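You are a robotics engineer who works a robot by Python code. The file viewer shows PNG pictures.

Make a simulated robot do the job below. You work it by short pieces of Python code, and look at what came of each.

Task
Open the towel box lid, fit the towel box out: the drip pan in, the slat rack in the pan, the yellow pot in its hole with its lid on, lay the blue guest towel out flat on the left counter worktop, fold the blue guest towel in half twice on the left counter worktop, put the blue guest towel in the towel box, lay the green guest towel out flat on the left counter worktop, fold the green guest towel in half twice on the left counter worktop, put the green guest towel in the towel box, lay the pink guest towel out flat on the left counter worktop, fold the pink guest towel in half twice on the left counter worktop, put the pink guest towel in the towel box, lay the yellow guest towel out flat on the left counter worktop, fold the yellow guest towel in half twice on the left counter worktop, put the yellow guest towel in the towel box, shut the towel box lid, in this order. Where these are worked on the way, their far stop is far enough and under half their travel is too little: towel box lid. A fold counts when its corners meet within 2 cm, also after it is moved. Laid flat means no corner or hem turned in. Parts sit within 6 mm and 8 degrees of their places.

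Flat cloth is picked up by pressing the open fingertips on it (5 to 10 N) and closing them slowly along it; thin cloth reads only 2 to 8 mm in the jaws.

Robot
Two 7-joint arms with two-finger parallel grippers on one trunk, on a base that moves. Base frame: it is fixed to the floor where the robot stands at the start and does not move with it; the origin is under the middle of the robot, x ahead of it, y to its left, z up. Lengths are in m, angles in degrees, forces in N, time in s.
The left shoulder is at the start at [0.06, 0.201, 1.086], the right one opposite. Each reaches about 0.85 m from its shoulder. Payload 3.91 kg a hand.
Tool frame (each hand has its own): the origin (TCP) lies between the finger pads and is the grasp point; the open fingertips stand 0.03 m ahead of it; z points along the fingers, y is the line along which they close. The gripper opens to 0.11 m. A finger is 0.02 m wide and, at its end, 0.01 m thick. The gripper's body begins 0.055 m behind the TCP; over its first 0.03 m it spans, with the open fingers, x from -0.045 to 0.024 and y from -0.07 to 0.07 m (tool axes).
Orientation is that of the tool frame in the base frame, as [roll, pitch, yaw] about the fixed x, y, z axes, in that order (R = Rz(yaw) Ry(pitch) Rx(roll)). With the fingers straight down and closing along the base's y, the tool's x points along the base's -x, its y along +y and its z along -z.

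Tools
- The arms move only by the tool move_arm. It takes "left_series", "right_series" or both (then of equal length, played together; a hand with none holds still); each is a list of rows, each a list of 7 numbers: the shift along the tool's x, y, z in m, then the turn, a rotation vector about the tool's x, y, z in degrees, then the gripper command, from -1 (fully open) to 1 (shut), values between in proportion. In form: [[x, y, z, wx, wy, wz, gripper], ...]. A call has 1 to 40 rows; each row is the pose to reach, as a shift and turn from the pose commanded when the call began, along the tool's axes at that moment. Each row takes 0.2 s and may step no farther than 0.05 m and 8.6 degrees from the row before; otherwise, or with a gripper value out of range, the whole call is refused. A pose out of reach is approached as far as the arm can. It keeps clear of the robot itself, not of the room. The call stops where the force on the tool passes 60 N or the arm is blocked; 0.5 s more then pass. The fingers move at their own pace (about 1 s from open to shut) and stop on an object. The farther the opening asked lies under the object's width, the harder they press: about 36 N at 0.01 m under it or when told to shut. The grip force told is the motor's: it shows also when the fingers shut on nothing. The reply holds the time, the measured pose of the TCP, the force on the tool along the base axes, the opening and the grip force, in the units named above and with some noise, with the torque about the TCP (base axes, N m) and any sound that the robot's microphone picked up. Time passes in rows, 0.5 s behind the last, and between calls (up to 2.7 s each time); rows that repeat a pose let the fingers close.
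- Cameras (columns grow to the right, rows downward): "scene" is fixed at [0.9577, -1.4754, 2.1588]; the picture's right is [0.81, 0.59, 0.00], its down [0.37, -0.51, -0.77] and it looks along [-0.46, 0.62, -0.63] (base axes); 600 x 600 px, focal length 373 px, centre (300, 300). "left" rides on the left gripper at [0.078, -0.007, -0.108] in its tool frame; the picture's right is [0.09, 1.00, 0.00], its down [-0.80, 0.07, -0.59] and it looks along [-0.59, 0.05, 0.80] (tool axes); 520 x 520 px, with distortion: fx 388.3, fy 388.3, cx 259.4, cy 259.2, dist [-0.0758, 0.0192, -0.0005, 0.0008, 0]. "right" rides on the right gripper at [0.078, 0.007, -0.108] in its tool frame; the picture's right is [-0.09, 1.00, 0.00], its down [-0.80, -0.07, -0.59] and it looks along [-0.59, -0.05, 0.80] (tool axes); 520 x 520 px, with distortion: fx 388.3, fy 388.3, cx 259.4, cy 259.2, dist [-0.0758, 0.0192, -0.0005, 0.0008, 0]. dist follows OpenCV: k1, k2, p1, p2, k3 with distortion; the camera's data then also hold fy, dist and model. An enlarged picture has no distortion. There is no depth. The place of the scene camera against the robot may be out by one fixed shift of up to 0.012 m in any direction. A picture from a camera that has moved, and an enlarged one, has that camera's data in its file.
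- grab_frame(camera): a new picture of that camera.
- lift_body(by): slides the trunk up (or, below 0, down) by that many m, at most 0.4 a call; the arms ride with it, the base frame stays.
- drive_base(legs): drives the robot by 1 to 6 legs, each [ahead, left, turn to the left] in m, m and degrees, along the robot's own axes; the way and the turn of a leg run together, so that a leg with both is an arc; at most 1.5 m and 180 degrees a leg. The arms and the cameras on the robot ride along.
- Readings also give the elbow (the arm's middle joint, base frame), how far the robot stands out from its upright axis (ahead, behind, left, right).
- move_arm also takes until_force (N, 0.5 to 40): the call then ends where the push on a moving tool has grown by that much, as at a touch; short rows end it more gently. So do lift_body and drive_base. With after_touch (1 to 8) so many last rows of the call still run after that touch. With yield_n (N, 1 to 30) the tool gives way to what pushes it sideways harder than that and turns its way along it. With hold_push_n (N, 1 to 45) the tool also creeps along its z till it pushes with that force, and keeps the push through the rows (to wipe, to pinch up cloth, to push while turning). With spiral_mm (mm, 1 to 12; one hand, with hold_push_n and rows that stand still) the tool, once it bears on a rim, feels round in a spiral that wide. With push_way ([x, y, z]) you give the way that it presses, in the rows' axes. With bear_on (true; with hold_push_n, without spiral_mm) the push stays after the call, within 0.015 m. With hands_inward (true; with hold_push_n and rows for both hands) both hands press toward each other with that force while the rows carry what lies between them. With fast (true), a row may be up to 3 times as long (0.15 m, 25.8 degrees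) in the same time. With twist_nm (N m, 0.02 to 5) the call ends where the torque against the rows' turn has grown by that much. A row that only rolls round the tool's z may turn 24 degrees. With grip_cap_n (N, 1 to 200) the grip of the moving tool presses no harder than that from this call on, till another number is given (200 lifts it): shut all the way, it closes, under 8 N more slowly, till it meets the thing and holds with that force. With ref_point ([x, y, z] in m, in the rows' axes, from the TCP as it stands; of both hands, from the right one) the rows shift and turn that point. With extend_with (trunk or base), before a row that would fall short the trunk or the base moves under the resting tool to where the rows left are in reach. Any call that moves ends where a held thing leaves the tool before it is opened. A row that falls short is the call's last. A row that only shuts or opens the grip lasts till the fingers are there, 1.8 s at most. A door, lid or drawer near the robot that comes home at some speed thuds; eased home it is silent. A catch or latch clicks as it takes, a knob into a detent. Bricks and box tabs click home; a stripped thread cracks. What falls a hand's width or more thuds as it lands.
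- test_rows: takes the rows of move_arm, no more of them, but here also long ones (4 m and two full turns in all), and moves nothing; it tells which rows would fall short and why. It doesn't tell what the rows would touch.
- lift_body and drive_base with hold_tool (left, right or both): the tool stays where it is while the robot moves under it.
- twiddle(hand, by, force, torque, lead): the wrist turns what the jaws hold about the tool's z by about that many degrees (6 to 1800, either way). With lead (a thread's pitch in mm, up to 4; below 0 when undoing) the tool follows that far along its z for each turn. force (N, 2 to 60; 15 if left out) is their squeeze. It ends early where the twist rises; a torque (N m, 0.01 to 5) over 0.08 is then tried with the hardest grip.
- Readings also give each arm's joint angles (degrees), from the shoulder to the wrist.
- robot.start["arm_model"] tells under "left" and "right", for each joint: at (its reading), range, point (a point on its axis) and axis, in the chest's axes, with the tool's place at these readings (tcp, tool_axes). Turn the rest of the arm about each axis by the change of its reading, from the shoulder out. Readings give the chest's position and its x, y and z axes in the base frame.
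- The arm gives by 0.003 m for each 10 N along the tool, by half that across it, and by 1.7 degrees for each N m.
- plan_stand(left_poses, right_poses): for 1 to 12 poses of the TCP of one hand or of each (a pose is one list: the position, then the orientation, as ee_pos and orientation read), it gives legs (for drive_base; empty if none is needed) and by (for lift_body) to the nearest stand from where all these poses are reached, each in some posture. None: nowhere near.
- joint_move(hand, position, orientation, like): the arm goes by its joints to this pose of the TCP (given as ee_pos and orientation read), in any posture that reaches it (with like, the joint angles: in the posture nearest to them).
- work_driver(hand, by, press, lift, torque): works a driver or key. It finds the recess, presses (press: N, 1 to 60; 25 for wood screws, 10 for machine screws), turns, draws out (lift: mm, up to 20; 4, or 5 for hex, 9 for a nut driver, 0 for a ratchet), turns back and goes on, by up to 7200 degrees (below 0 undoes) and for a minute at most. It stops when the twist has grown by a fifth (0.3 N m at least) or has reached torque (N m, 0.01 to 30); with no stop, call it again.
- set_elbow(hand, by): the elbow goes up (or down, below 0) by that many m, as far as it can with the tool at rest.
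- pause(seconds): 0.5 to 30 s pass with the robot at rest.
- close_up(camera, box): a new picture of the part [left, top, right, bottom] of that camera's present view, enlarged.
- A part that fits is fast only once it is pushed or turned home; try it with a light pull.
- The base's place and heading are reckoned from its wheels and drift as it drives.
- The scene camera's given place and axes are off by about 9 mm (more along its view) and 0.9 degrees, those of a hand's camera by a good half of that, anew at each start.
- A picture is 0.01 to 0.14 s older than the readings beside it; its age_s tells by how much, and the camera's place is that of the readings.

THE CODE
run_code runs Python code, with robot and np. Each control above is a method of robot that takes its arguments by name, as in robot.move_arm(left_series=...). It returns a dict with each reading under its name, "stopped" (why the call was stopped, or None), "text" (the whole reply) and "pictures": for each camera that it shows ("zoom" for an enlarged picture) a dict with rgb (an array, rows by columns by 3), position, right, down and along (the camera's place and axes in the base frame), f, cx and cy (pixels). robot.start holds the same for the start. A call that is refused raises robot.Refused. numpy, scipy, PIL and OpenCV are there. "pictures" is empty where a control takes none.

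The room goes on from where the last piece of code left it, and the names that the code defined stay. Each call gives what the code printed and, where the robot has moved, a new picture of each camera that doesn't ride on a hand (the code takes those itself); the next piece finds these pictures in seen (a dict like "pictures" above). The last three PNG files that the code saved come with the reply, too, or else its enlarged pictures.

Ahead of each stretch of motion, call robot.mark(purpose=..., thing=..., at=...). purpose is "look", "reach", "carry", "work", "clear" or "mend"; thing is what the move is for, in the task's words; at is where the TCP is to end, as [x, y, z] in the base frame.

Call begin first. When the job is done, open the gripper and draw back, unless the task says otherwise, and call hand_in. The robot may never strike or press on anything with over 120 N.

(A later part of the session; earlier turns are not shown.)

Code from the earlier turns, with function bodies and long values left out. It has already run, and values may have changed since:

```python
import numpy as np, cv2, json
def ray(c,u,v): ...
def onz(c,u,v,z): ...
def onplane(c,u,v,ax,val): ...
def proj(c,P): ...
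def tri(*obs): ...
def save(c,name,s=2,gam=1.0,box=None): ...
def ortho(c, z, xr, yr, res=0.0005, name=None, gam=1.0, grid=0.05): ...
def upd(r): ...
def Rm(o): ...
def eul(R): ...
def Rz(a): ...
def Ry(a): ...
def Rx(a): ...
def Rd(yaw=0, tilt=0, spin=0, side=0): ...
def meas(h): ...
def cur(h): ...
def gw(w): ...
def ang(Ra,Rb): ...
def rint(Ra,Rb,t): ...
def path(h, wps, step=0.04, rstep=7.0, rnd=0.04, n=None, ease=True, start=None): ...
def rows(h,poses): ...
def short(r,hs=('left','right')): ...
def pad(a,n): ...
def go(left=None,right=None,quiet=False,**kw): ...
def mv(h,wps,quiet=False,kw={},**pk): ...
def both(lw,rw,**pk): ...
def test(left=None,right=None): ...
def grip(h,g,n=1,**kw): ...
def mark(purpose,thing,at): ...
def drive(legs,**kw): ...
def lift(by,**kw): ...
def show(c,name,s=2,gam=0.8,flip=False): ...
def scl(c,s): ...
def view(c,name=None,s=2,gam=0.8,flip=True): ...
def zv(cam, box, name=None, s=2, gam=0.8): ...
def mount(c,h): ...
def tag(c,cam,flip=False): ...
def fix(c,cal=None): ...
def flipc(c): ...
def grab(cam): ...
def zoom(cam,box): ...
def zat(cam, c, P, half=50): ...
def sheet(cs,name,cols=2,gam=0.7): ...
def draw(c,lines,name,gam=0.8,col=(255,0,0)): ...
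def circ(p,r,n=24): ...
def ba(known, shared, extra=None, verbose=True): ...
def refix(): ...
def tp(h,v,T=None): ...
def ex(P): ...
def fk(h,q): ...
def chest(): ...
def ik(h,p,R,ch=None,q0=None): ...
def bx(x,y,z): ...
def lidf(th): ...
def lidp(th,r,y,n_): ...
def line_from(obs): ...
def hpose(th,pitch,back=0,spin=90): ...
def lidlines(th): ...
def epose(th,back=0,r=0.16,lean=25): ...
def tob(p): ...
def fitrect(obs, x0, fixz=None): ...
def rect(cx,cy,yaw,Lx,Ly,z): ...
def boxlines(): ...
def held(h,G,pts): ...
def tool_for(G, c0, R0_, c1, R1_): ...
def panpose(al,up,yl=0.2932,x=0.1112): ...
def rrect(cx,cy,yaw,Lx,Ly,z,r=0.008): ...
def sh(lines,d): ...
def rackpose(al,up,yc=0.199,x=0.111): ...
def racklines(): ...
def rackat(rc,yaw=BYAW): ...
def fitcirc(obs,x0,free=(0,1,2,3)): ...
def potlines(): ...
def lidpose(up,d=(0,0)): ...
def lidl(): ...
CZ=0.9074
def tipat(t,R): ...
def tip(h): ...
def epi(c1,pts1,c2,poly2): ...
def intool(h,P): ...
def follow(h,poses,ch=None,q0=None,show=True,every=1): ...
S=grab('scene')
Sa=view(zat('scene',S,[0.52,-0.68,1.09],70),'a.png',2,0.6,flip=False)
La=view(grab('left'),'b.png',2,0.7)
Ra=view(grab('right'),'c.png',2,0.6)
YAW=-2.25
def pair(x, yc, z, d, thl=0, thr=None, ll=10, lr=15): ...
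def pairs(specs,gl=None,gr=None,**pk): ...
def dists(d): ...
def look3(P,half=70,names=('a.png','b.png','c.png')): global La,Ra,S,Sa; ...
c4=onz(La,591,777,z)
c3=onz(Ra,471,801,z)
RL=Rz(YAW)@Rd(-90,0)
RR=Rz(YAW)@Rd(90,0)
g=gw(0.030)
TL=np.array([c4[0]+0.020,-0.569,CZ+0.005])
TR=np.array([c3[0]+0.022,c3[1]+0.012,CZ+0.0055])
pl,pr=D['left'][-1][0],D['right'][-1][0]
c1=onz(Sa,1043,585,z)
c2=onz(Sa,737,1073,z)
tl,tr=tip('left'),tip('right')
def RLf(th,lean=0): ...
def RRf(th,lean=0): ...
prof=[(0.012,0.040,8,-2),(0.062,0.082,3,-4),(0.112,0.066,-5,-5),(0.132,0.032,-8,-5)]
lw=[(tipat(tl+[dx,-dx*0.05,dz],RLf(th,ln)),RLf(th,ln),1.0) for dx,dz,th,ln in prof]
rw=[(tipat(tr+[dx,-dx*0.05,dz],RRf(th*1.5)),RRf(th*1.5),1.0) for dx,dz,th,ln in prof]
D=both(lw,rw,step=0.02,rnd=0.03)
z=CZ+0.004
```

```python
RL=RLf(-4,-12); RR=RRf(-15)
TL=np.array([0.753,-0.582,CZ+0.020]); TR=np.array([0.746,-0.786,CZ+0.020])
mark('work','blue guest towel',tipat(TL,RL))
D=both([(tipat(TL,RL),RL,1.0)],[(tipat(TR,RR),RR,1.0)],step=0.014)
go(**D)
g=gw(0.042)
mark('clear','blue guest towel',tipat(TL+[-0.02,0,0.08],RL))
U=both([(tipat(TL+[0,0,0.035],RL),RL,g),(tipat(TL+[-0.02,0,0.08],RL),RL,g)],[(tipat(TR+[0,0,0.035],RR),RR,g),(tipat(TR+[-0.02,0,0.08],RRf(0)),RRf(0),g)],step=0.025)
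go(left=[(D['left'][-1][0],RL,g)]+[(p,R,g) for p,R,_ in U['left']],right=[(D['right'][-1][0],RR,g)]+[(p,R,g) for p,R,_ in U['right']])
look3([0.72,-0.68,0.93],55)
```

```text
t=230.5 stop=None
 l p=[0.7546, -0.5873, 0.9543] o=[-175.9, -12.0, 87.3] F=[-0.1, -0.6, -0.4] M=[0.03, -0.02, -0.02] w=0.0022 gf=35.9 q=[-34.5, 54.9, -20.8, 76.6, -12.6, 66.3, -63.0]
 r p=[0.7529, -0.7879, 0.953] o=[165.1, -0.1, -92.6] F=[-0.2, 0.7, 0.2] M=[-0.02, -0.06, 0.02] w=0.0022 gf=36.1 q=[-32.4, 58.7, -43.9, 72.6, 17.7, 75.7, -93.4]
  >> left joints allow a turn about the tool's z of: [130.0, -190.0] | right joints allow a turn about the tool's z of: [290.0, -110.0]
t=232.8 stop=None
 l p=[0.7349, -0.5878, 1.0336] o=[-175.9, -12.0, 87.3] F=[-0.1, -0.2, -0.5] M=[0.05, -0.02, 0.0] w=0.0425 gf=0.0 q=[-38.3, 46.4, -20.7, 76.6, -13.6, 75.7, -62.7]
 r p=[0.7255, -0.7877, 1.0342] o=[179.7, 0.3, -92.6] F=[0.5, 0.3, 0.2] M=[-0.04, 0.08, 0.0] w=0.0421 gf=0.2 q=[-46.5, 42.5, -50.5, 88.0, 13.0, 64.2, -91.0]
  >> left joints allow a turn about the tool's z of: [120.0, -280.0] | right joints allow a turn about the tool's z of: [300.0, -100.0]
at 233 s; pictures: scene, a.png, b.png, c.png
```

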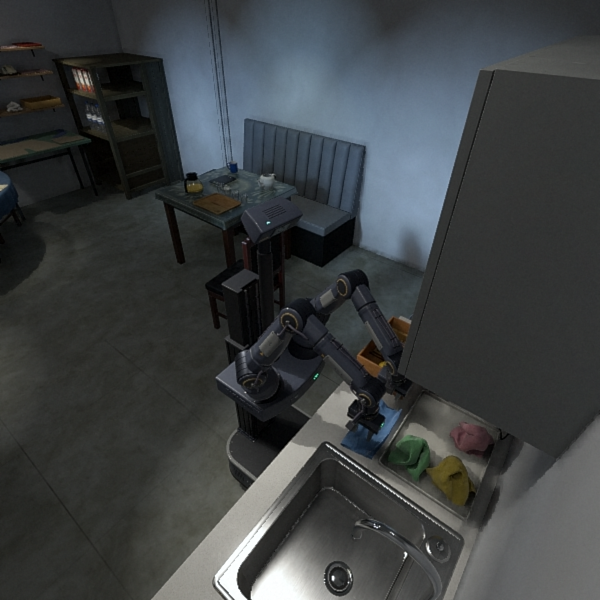

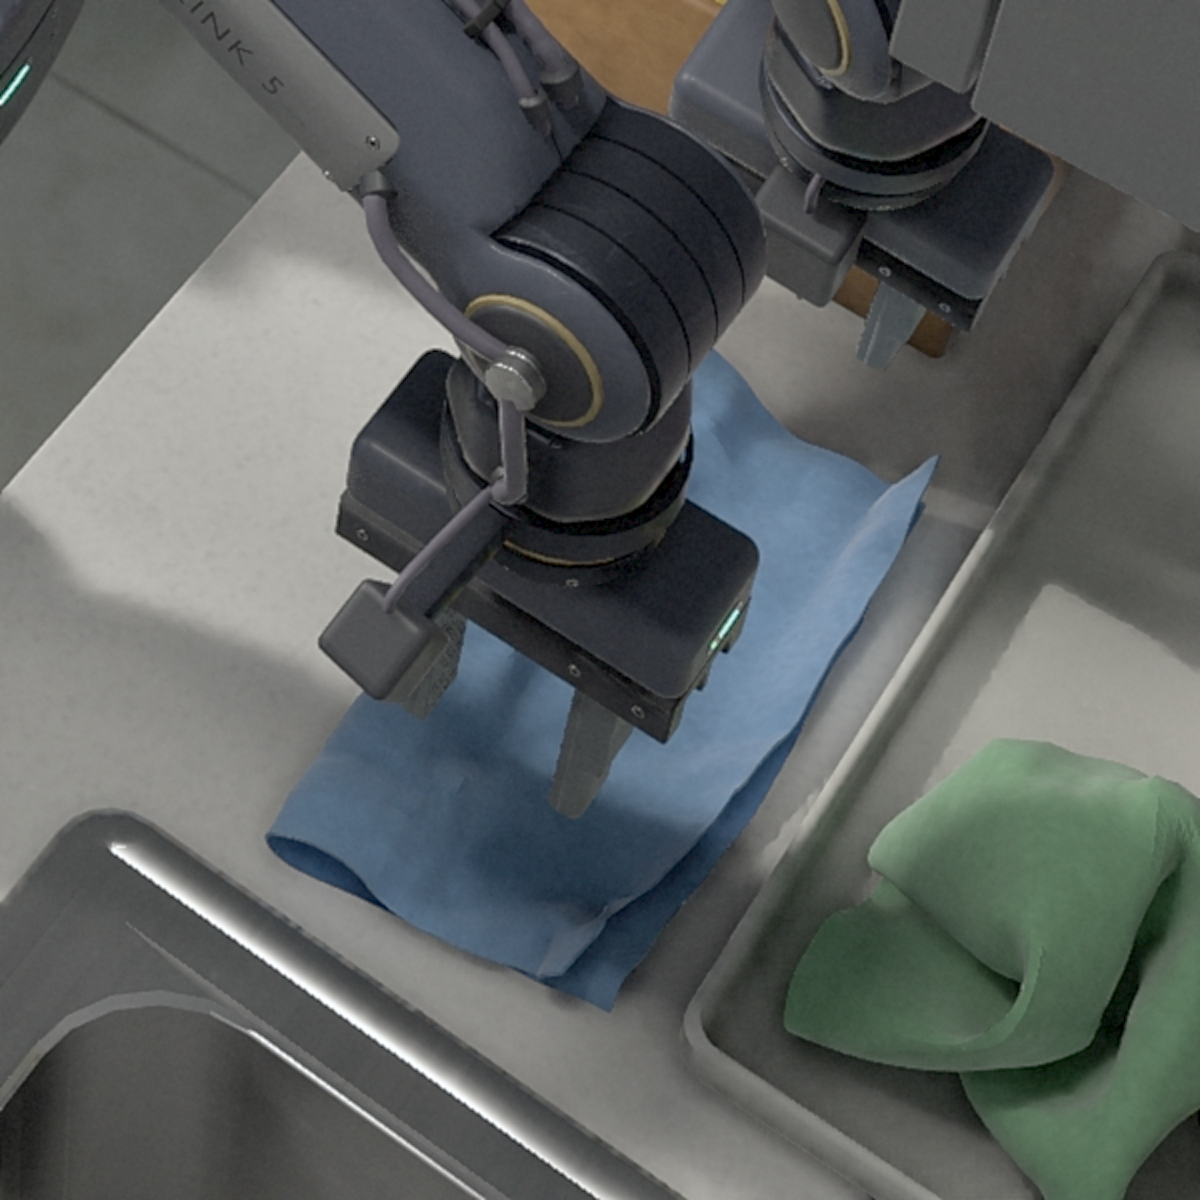

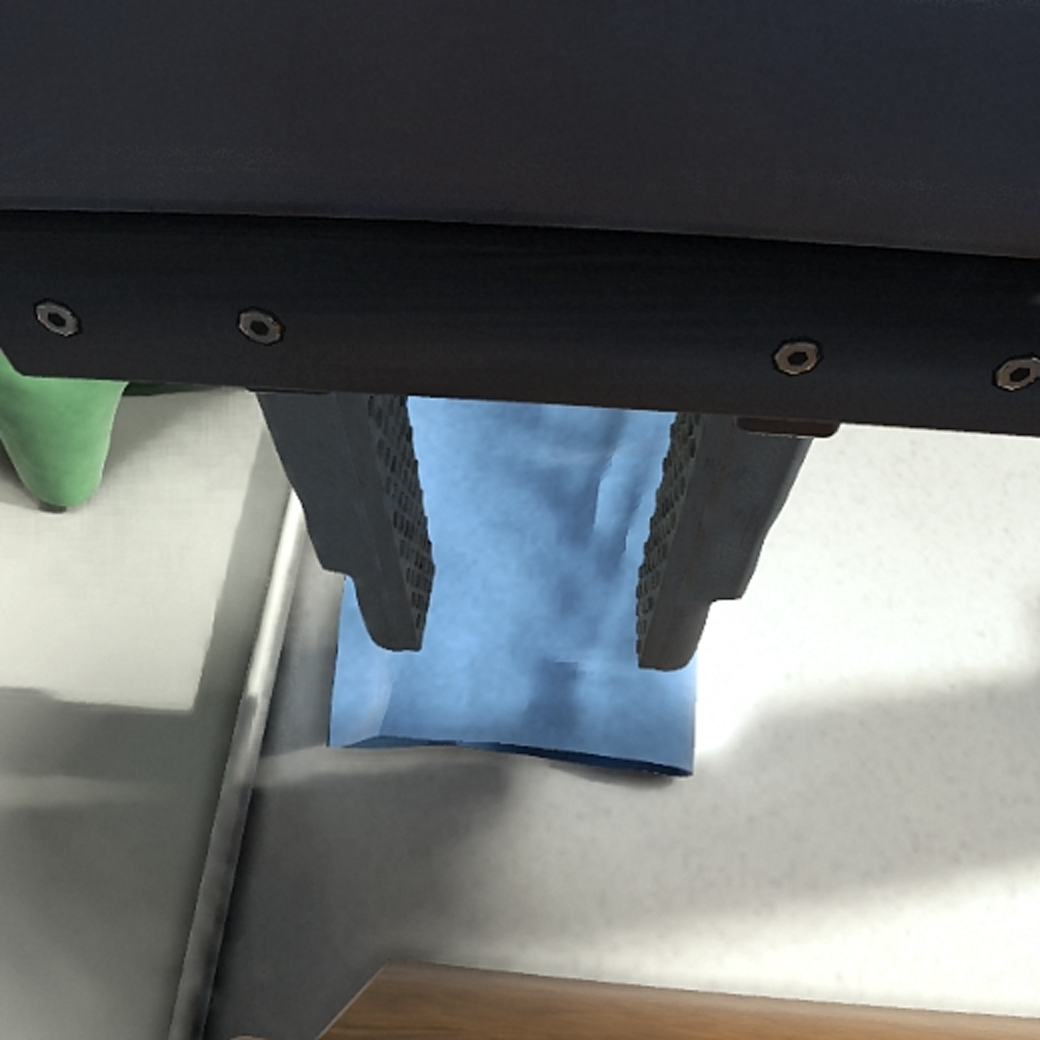

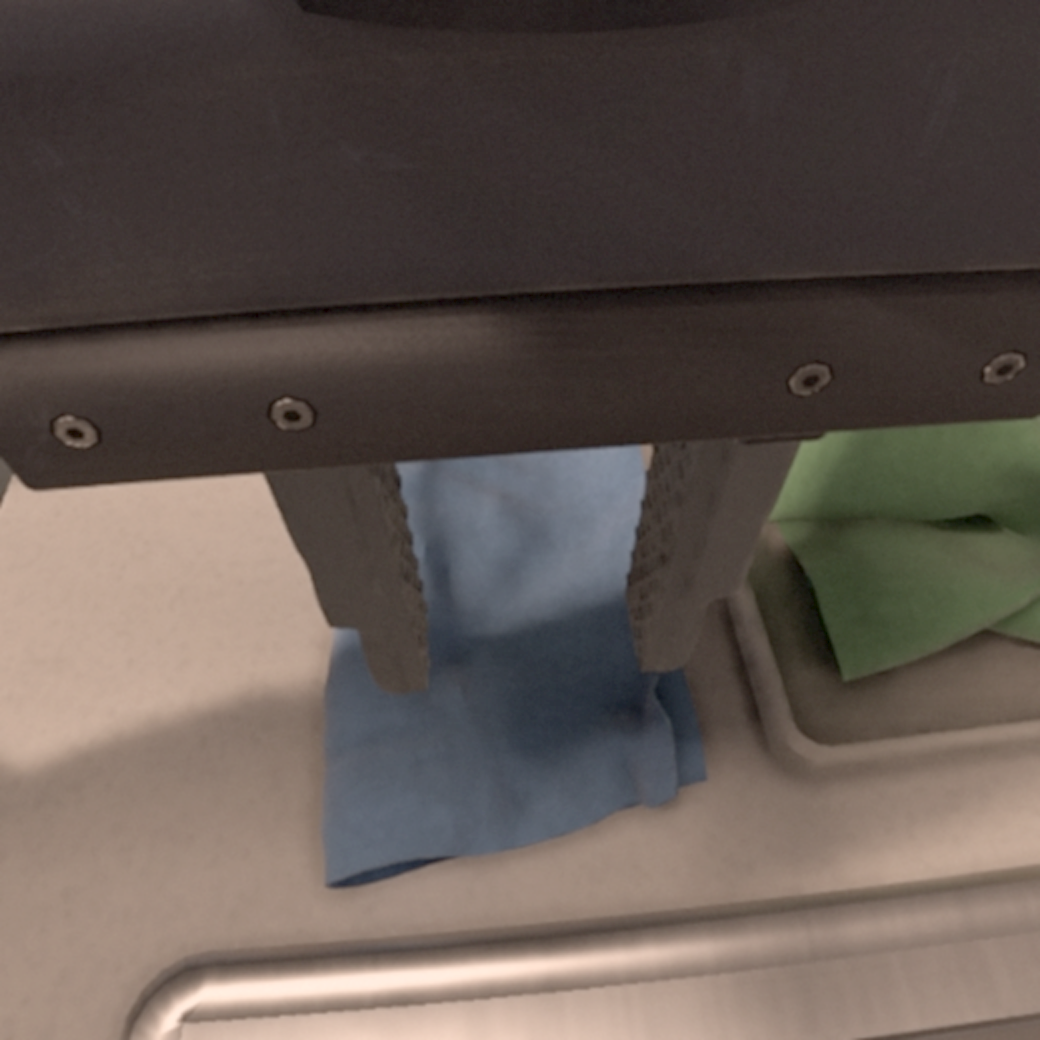

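```python
Rz2=zv('right',[560,640,760,840],'a.png',2,0.55)
Sb=view(zat('scene',S,[0.765,-0.785,0.92],12),'b.png',2,0.5,flip=False)
Sc=view(zat('scene',S,[0.775,-0.575,0.92],12),'c.png',2,0.5,flip=False)
Lz2=zv('left',[290,620,490,820],None,2,0.8)
```

```text
at 233 s; pictures: a.png, b.png, c.png
```

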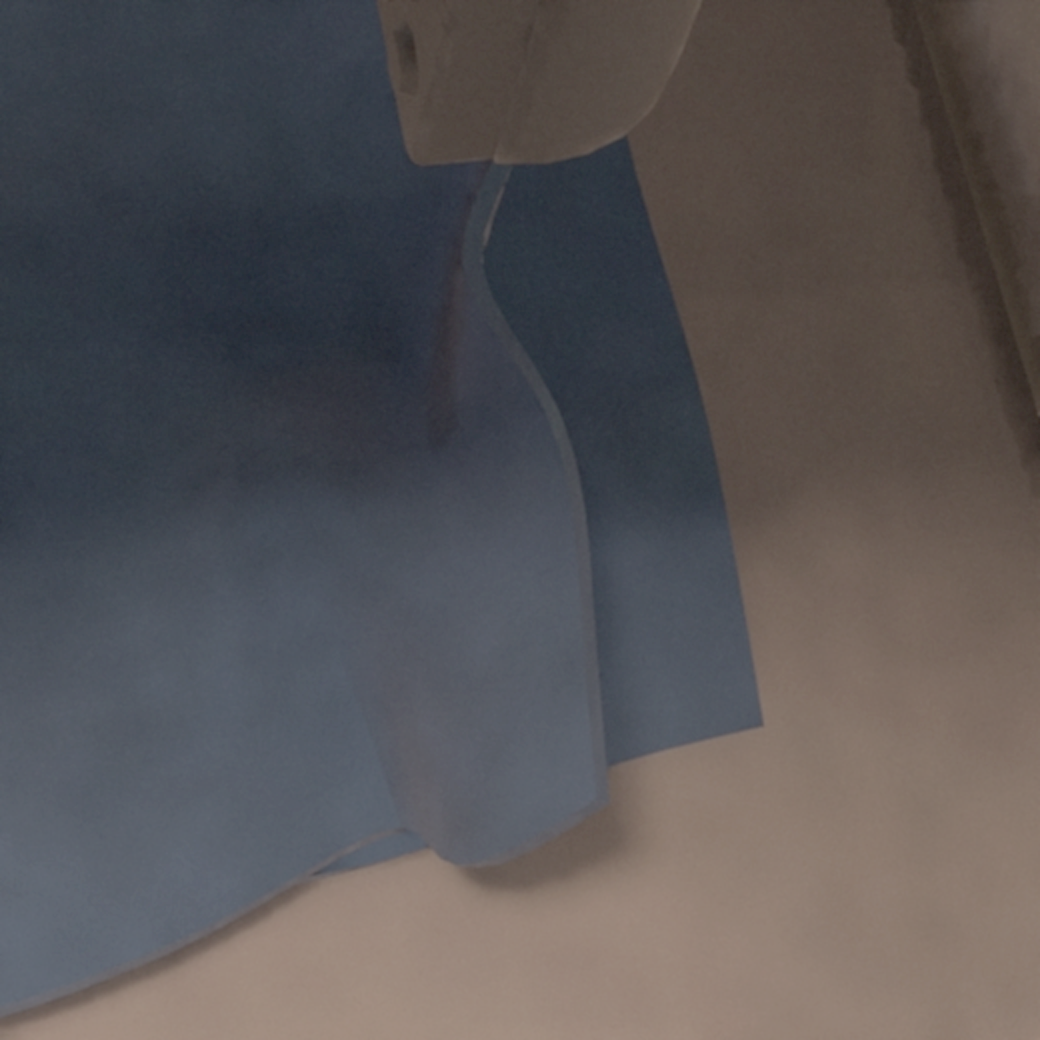

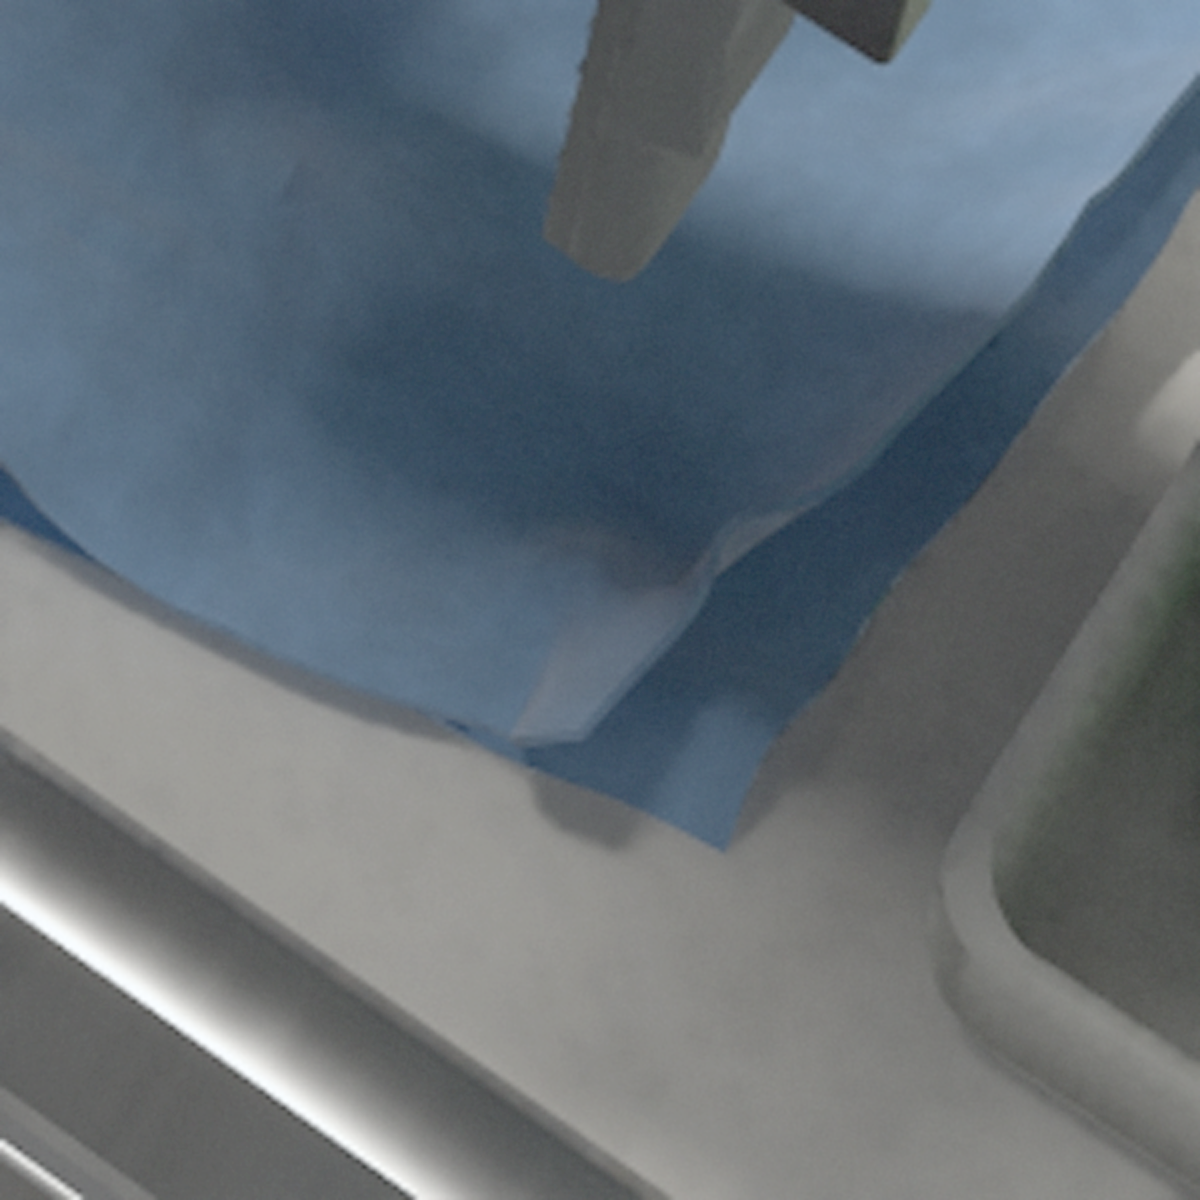

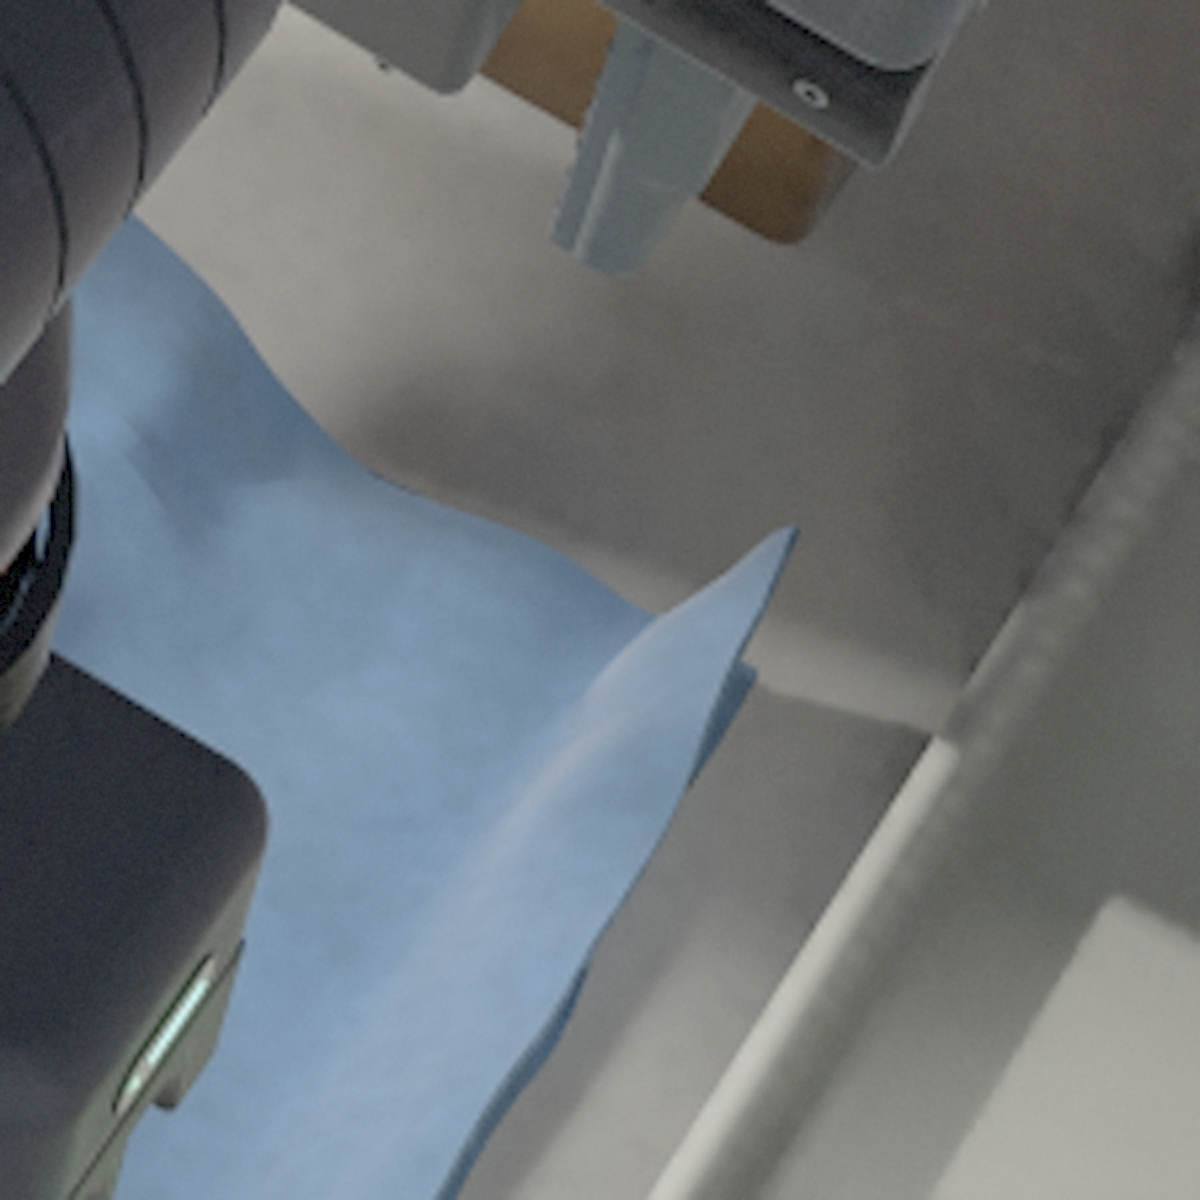

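```python
t3=tri((Rz2,605,805),(Sb,585,740)); b2=tri((Rz2,763,725),(Sb,725,851)); print(t3,b2,np.linalg.norm(t3[0]-b2[0]))
t4=tri((La,331,745),(Sc,797,527)); print(t4, onz(Sc,756,673,CZ+0.004))
save(Lz2,'a.png',1,0.8)
print('fold L',onz(La,692,775,CZ+0.012),'fold R',tri((Ra,327,885),(Sa,267,836)))
ortho(Sa,CZ+0.010,(0.60,0.84),(-0.86,-0.50),res=0.0004,name='b.png',gam=0.7)
```

```text
(array([ 0.7699, -0.796 ,  0.9103]), [0.0008, 0.0008]) (array([ 0.7855, -0.7874,  0.891 ]), [0.0004, 0.0004]) 0.026260630532440037
(array([ 0.7867, -0.5617,  0.9323]), [0.0031, 0.0031]) [ 0.7912 -0.5666  0.9114]
fold L [ 0.6781 -0.562   0.9194] fold R (array([ 0.6648, -0.8063,  0.9027]), [0.0029, 0.0029])
at 233 s; pictures: a.png, b.png
```

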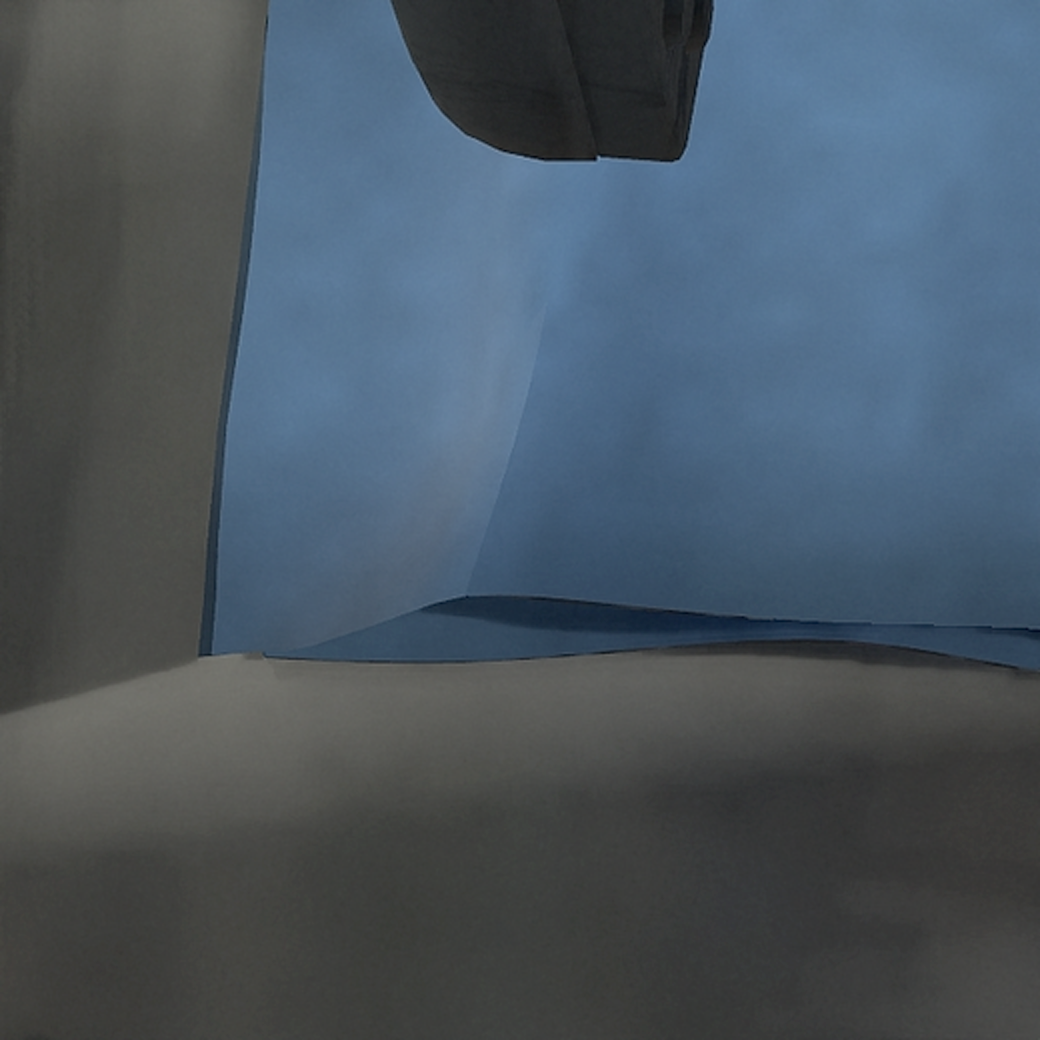

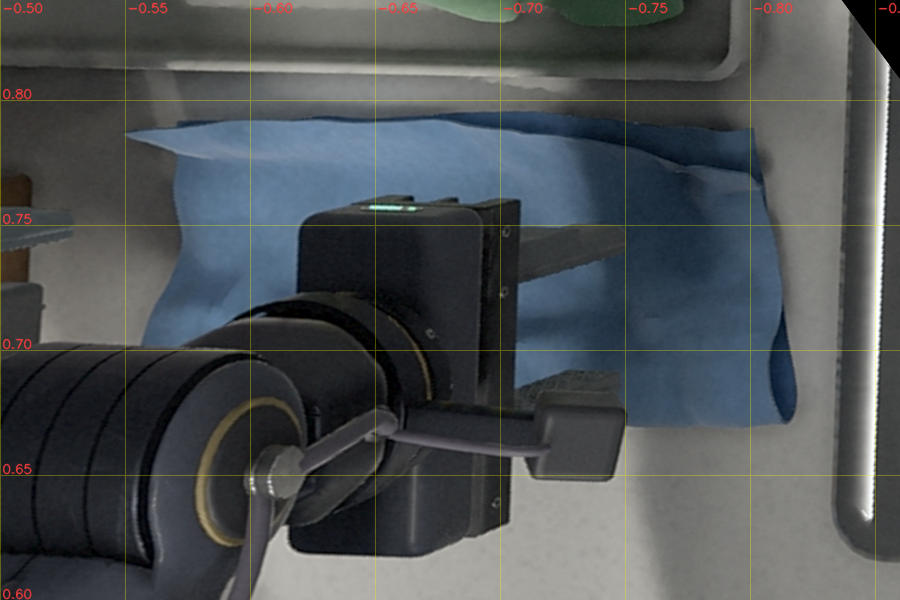

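```python
RL=RLf(4,-10); RR=RRf(0)
TL=np.array([0.771,-0.575,CZ+0.0095]); TR=np.array([0.768,-0.787,CZ+0.0085])
mark('work','blue guest towel',tipat(TL,RL))
D=both([(tipat(TL+[-0.022,0,0.032],RL),RL,1.0),(tipat(TL+[-0.002,0,0.004],RL),RL,1.0),(tipat(TL,RL),RL,1.0)],[(tipat(TR+[-0.022,0,0.032],RR),RR,1.0),(tipat(TR+[-0.002,0,0.004],RR),RR,1.0),(tipat(TR,RR),RR,1.0)],step=0.016,rnd=0.015)
for h in D: D[h]=[(p,R,1.0) for p,R,_ in D[h]]
go(**D)
look3([0.72,-0.68,0.93],55)
```

```text
t=234.9 stop=None
 l p=[0.7678, -0.5785, 0.9441] o=[176.2, -9.8, 88.9] F=[-0.2, -0.1, 1.3] M=[0.05, -0.01, 0.0] w=0.0000 gf=24.7 q=[-33.8, 52.7, -20.9, 82.1, -15.9, 54.9, -60.3]
 r p=[0.7679, -0.7886, 0.943] o=[179.7, 0.0, -92.6] F=[-0.1, 0.1, 0.4] M=[-0.01, 0.02, 0.0] w=0.0000 gf=25.5 q=[-36.1, 54.7, -44.4, 82.7, 18.1, 55.9, -94.2]
  >> left joints allow a turn about the tool's z of: [130.0, -190.0] | right joints allow a turn about the tool's z of: [290.0, -120.0]
at 235 s; pictures: scene, a.png, b.png, c.png
```

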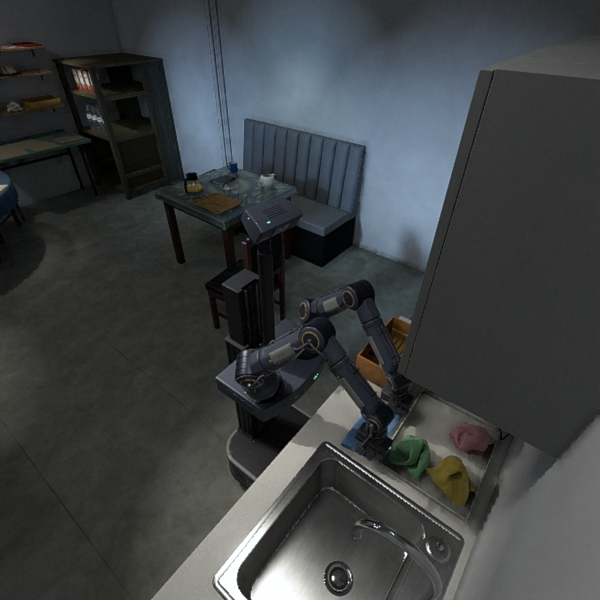

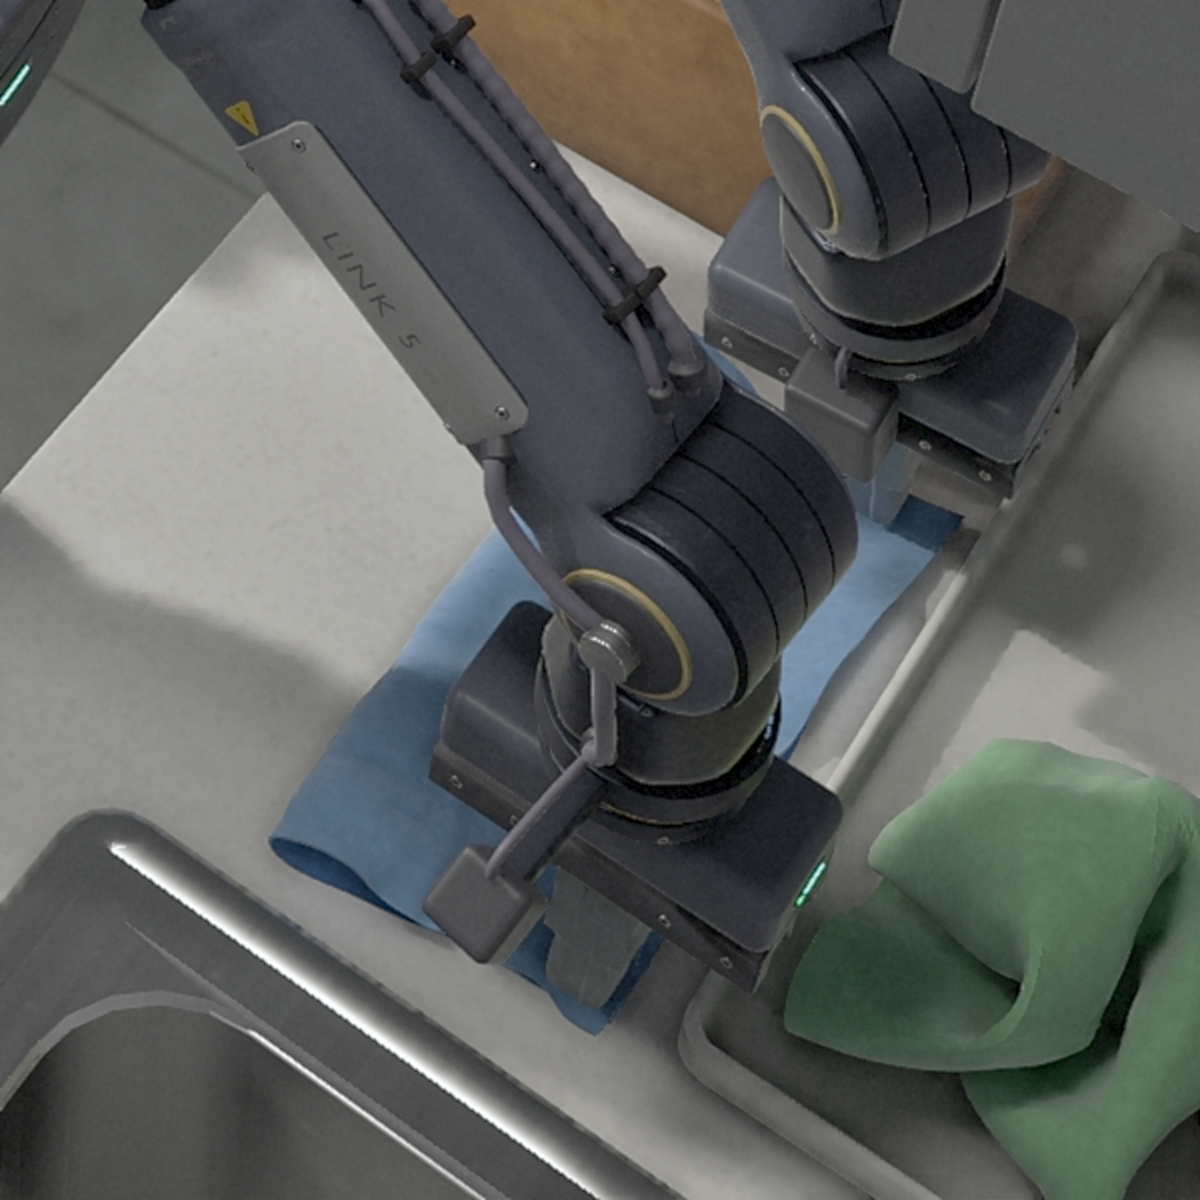

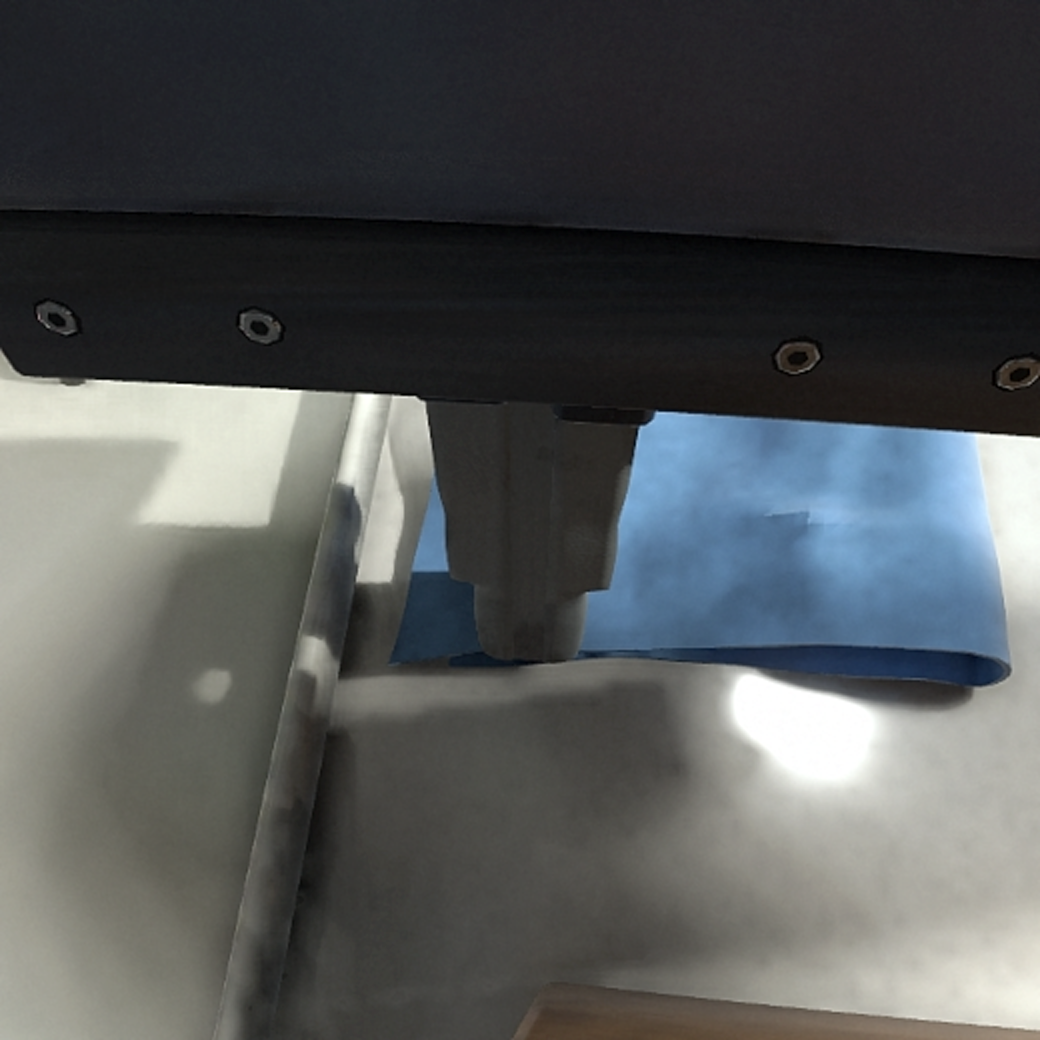

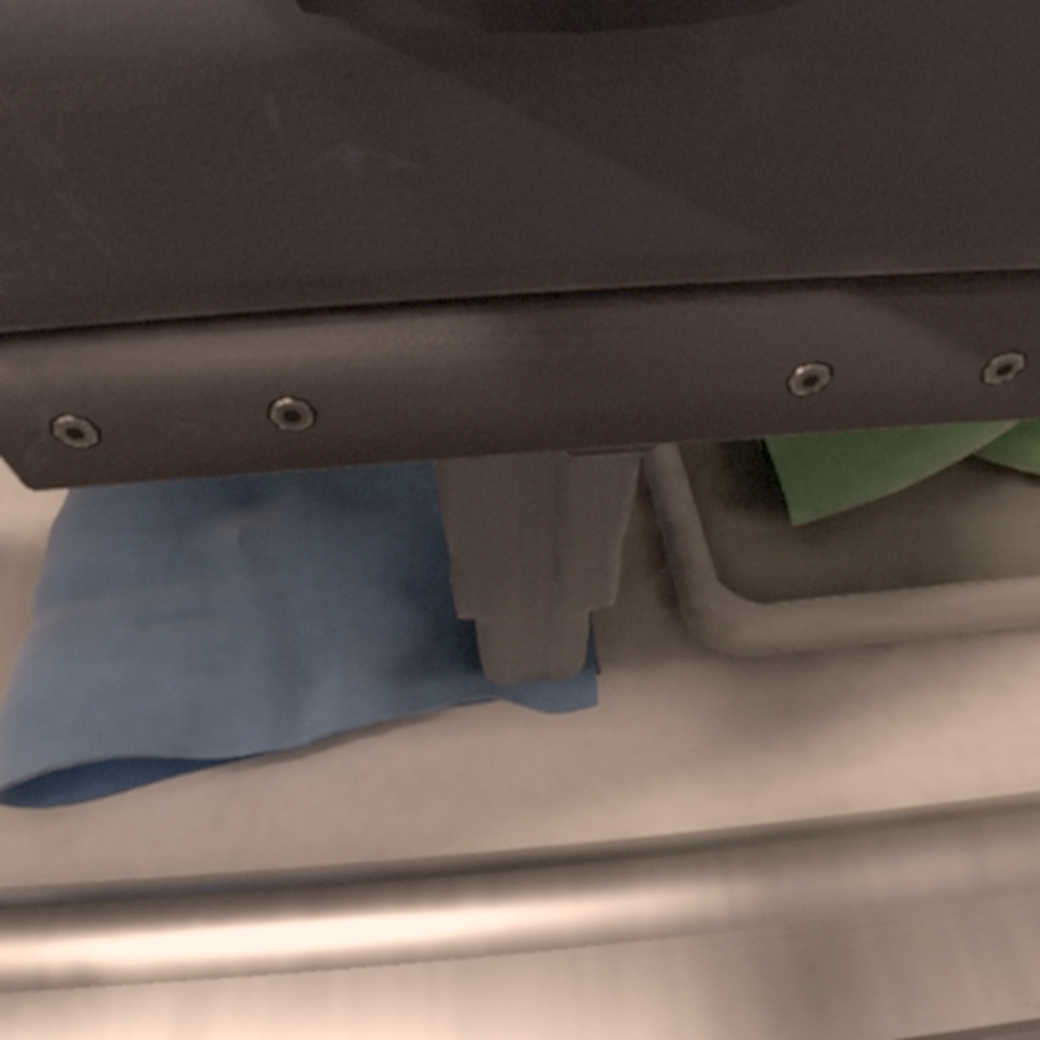

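```python
pl,RL=cur('left'); pr,RR=cur('right')
pl2=pl+[-0.011,0,-0.0005]
mark('work','blue guest towel',pl2)
go(left=[(pl+[-0.004,0,-0.0005],RL,1.0),(pl+[-0.008,0,-0.0005],RL,1.0),(pl2,RL,1.0)],right=[(pr+[0,0,-0.001],RR,1.0)]*3)
Lm=view(grab('left'),'d.png',2,0.9)
R0=Rd(YAW,0); RRp=Rd(50,28); g=gw(0.034)
TL=np.array([0.728,-0.592,CZ+0.075])
mark('reach','blue guest towel',tipat(TL,R0))
D=both([(pl2+[-0.004,-0.004,0.035],RL,1.0),(tipat(TL,R0),R0,g)],[(pr+[-0.004,0,0.035],RR,1.0),(tipat([0.62,-0.85,CZ+0.10],RRp),RRp,g)],step=0.035,rstep=8,rnd=0.025)
test(**D); go(**D)
look3([0.72,-0.68,0.93],50,('a.png','b.png','c.png'))
```

```text
t=235.7 stop=None
 l p=[0.7577, -0.5786, 0.944] o=[176.1, -9.8, 88.9] F=[0.5, -0.1, 1.4] M=[0.03, -0.02, 0.0] w=0.0000 gf=24.9 q=[-34.8, 51.6, -21.1, 84.7, -16.2, 53.7, -59.4]
 r p=[0.7674, -0.7885, 0.9426] o=[179.7, 0.0, -92.6] F=[0.4, 0.2, 1.0] M=[-0.03, 0.03, 0.0] w=0.0000 gf=25.2 q=[-36.1, 54.7, -44.4, 82.8, 18.1, 55.8, -94.2]
  >> left joints allow a turn about the tool's z of: [130.0, -180.0] | right joints allow a turn about the tool's z of: [290.0, -120.0]
every row is in reach
t=239.4 stop=None
 l p=[0.7278, -0.5915, 1.0096] o=[179.9, 0.0, 177.9] F=[-0.2, -0.1, -0.5] M=[0.03, -0.03, 0.0] w=0.0338 gf=0.1 q=[-47.7, 46.4, -39.9, 86.5, 9.6, 61.0, 11.0]
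 r p=[0.6109, -0.8622, 1.0313] o=[179.7, 27.9, -130.2] F=[0.9, 0.1, -0.3] M=[-0.01, 0.1, 0.05] w=0.0338 gf=0.1 q=[-51.2, 7.0, -63.6, 123.4, 19.2, 39.0, -79.7]
  >> left joints allow a turn about the tool's z of: [220.0, -190.0] | right joints allow a turn about the tool's z of: [300.0, -100.0]
at 239 s; pictures: scene, a.png, b.png, c.png
```

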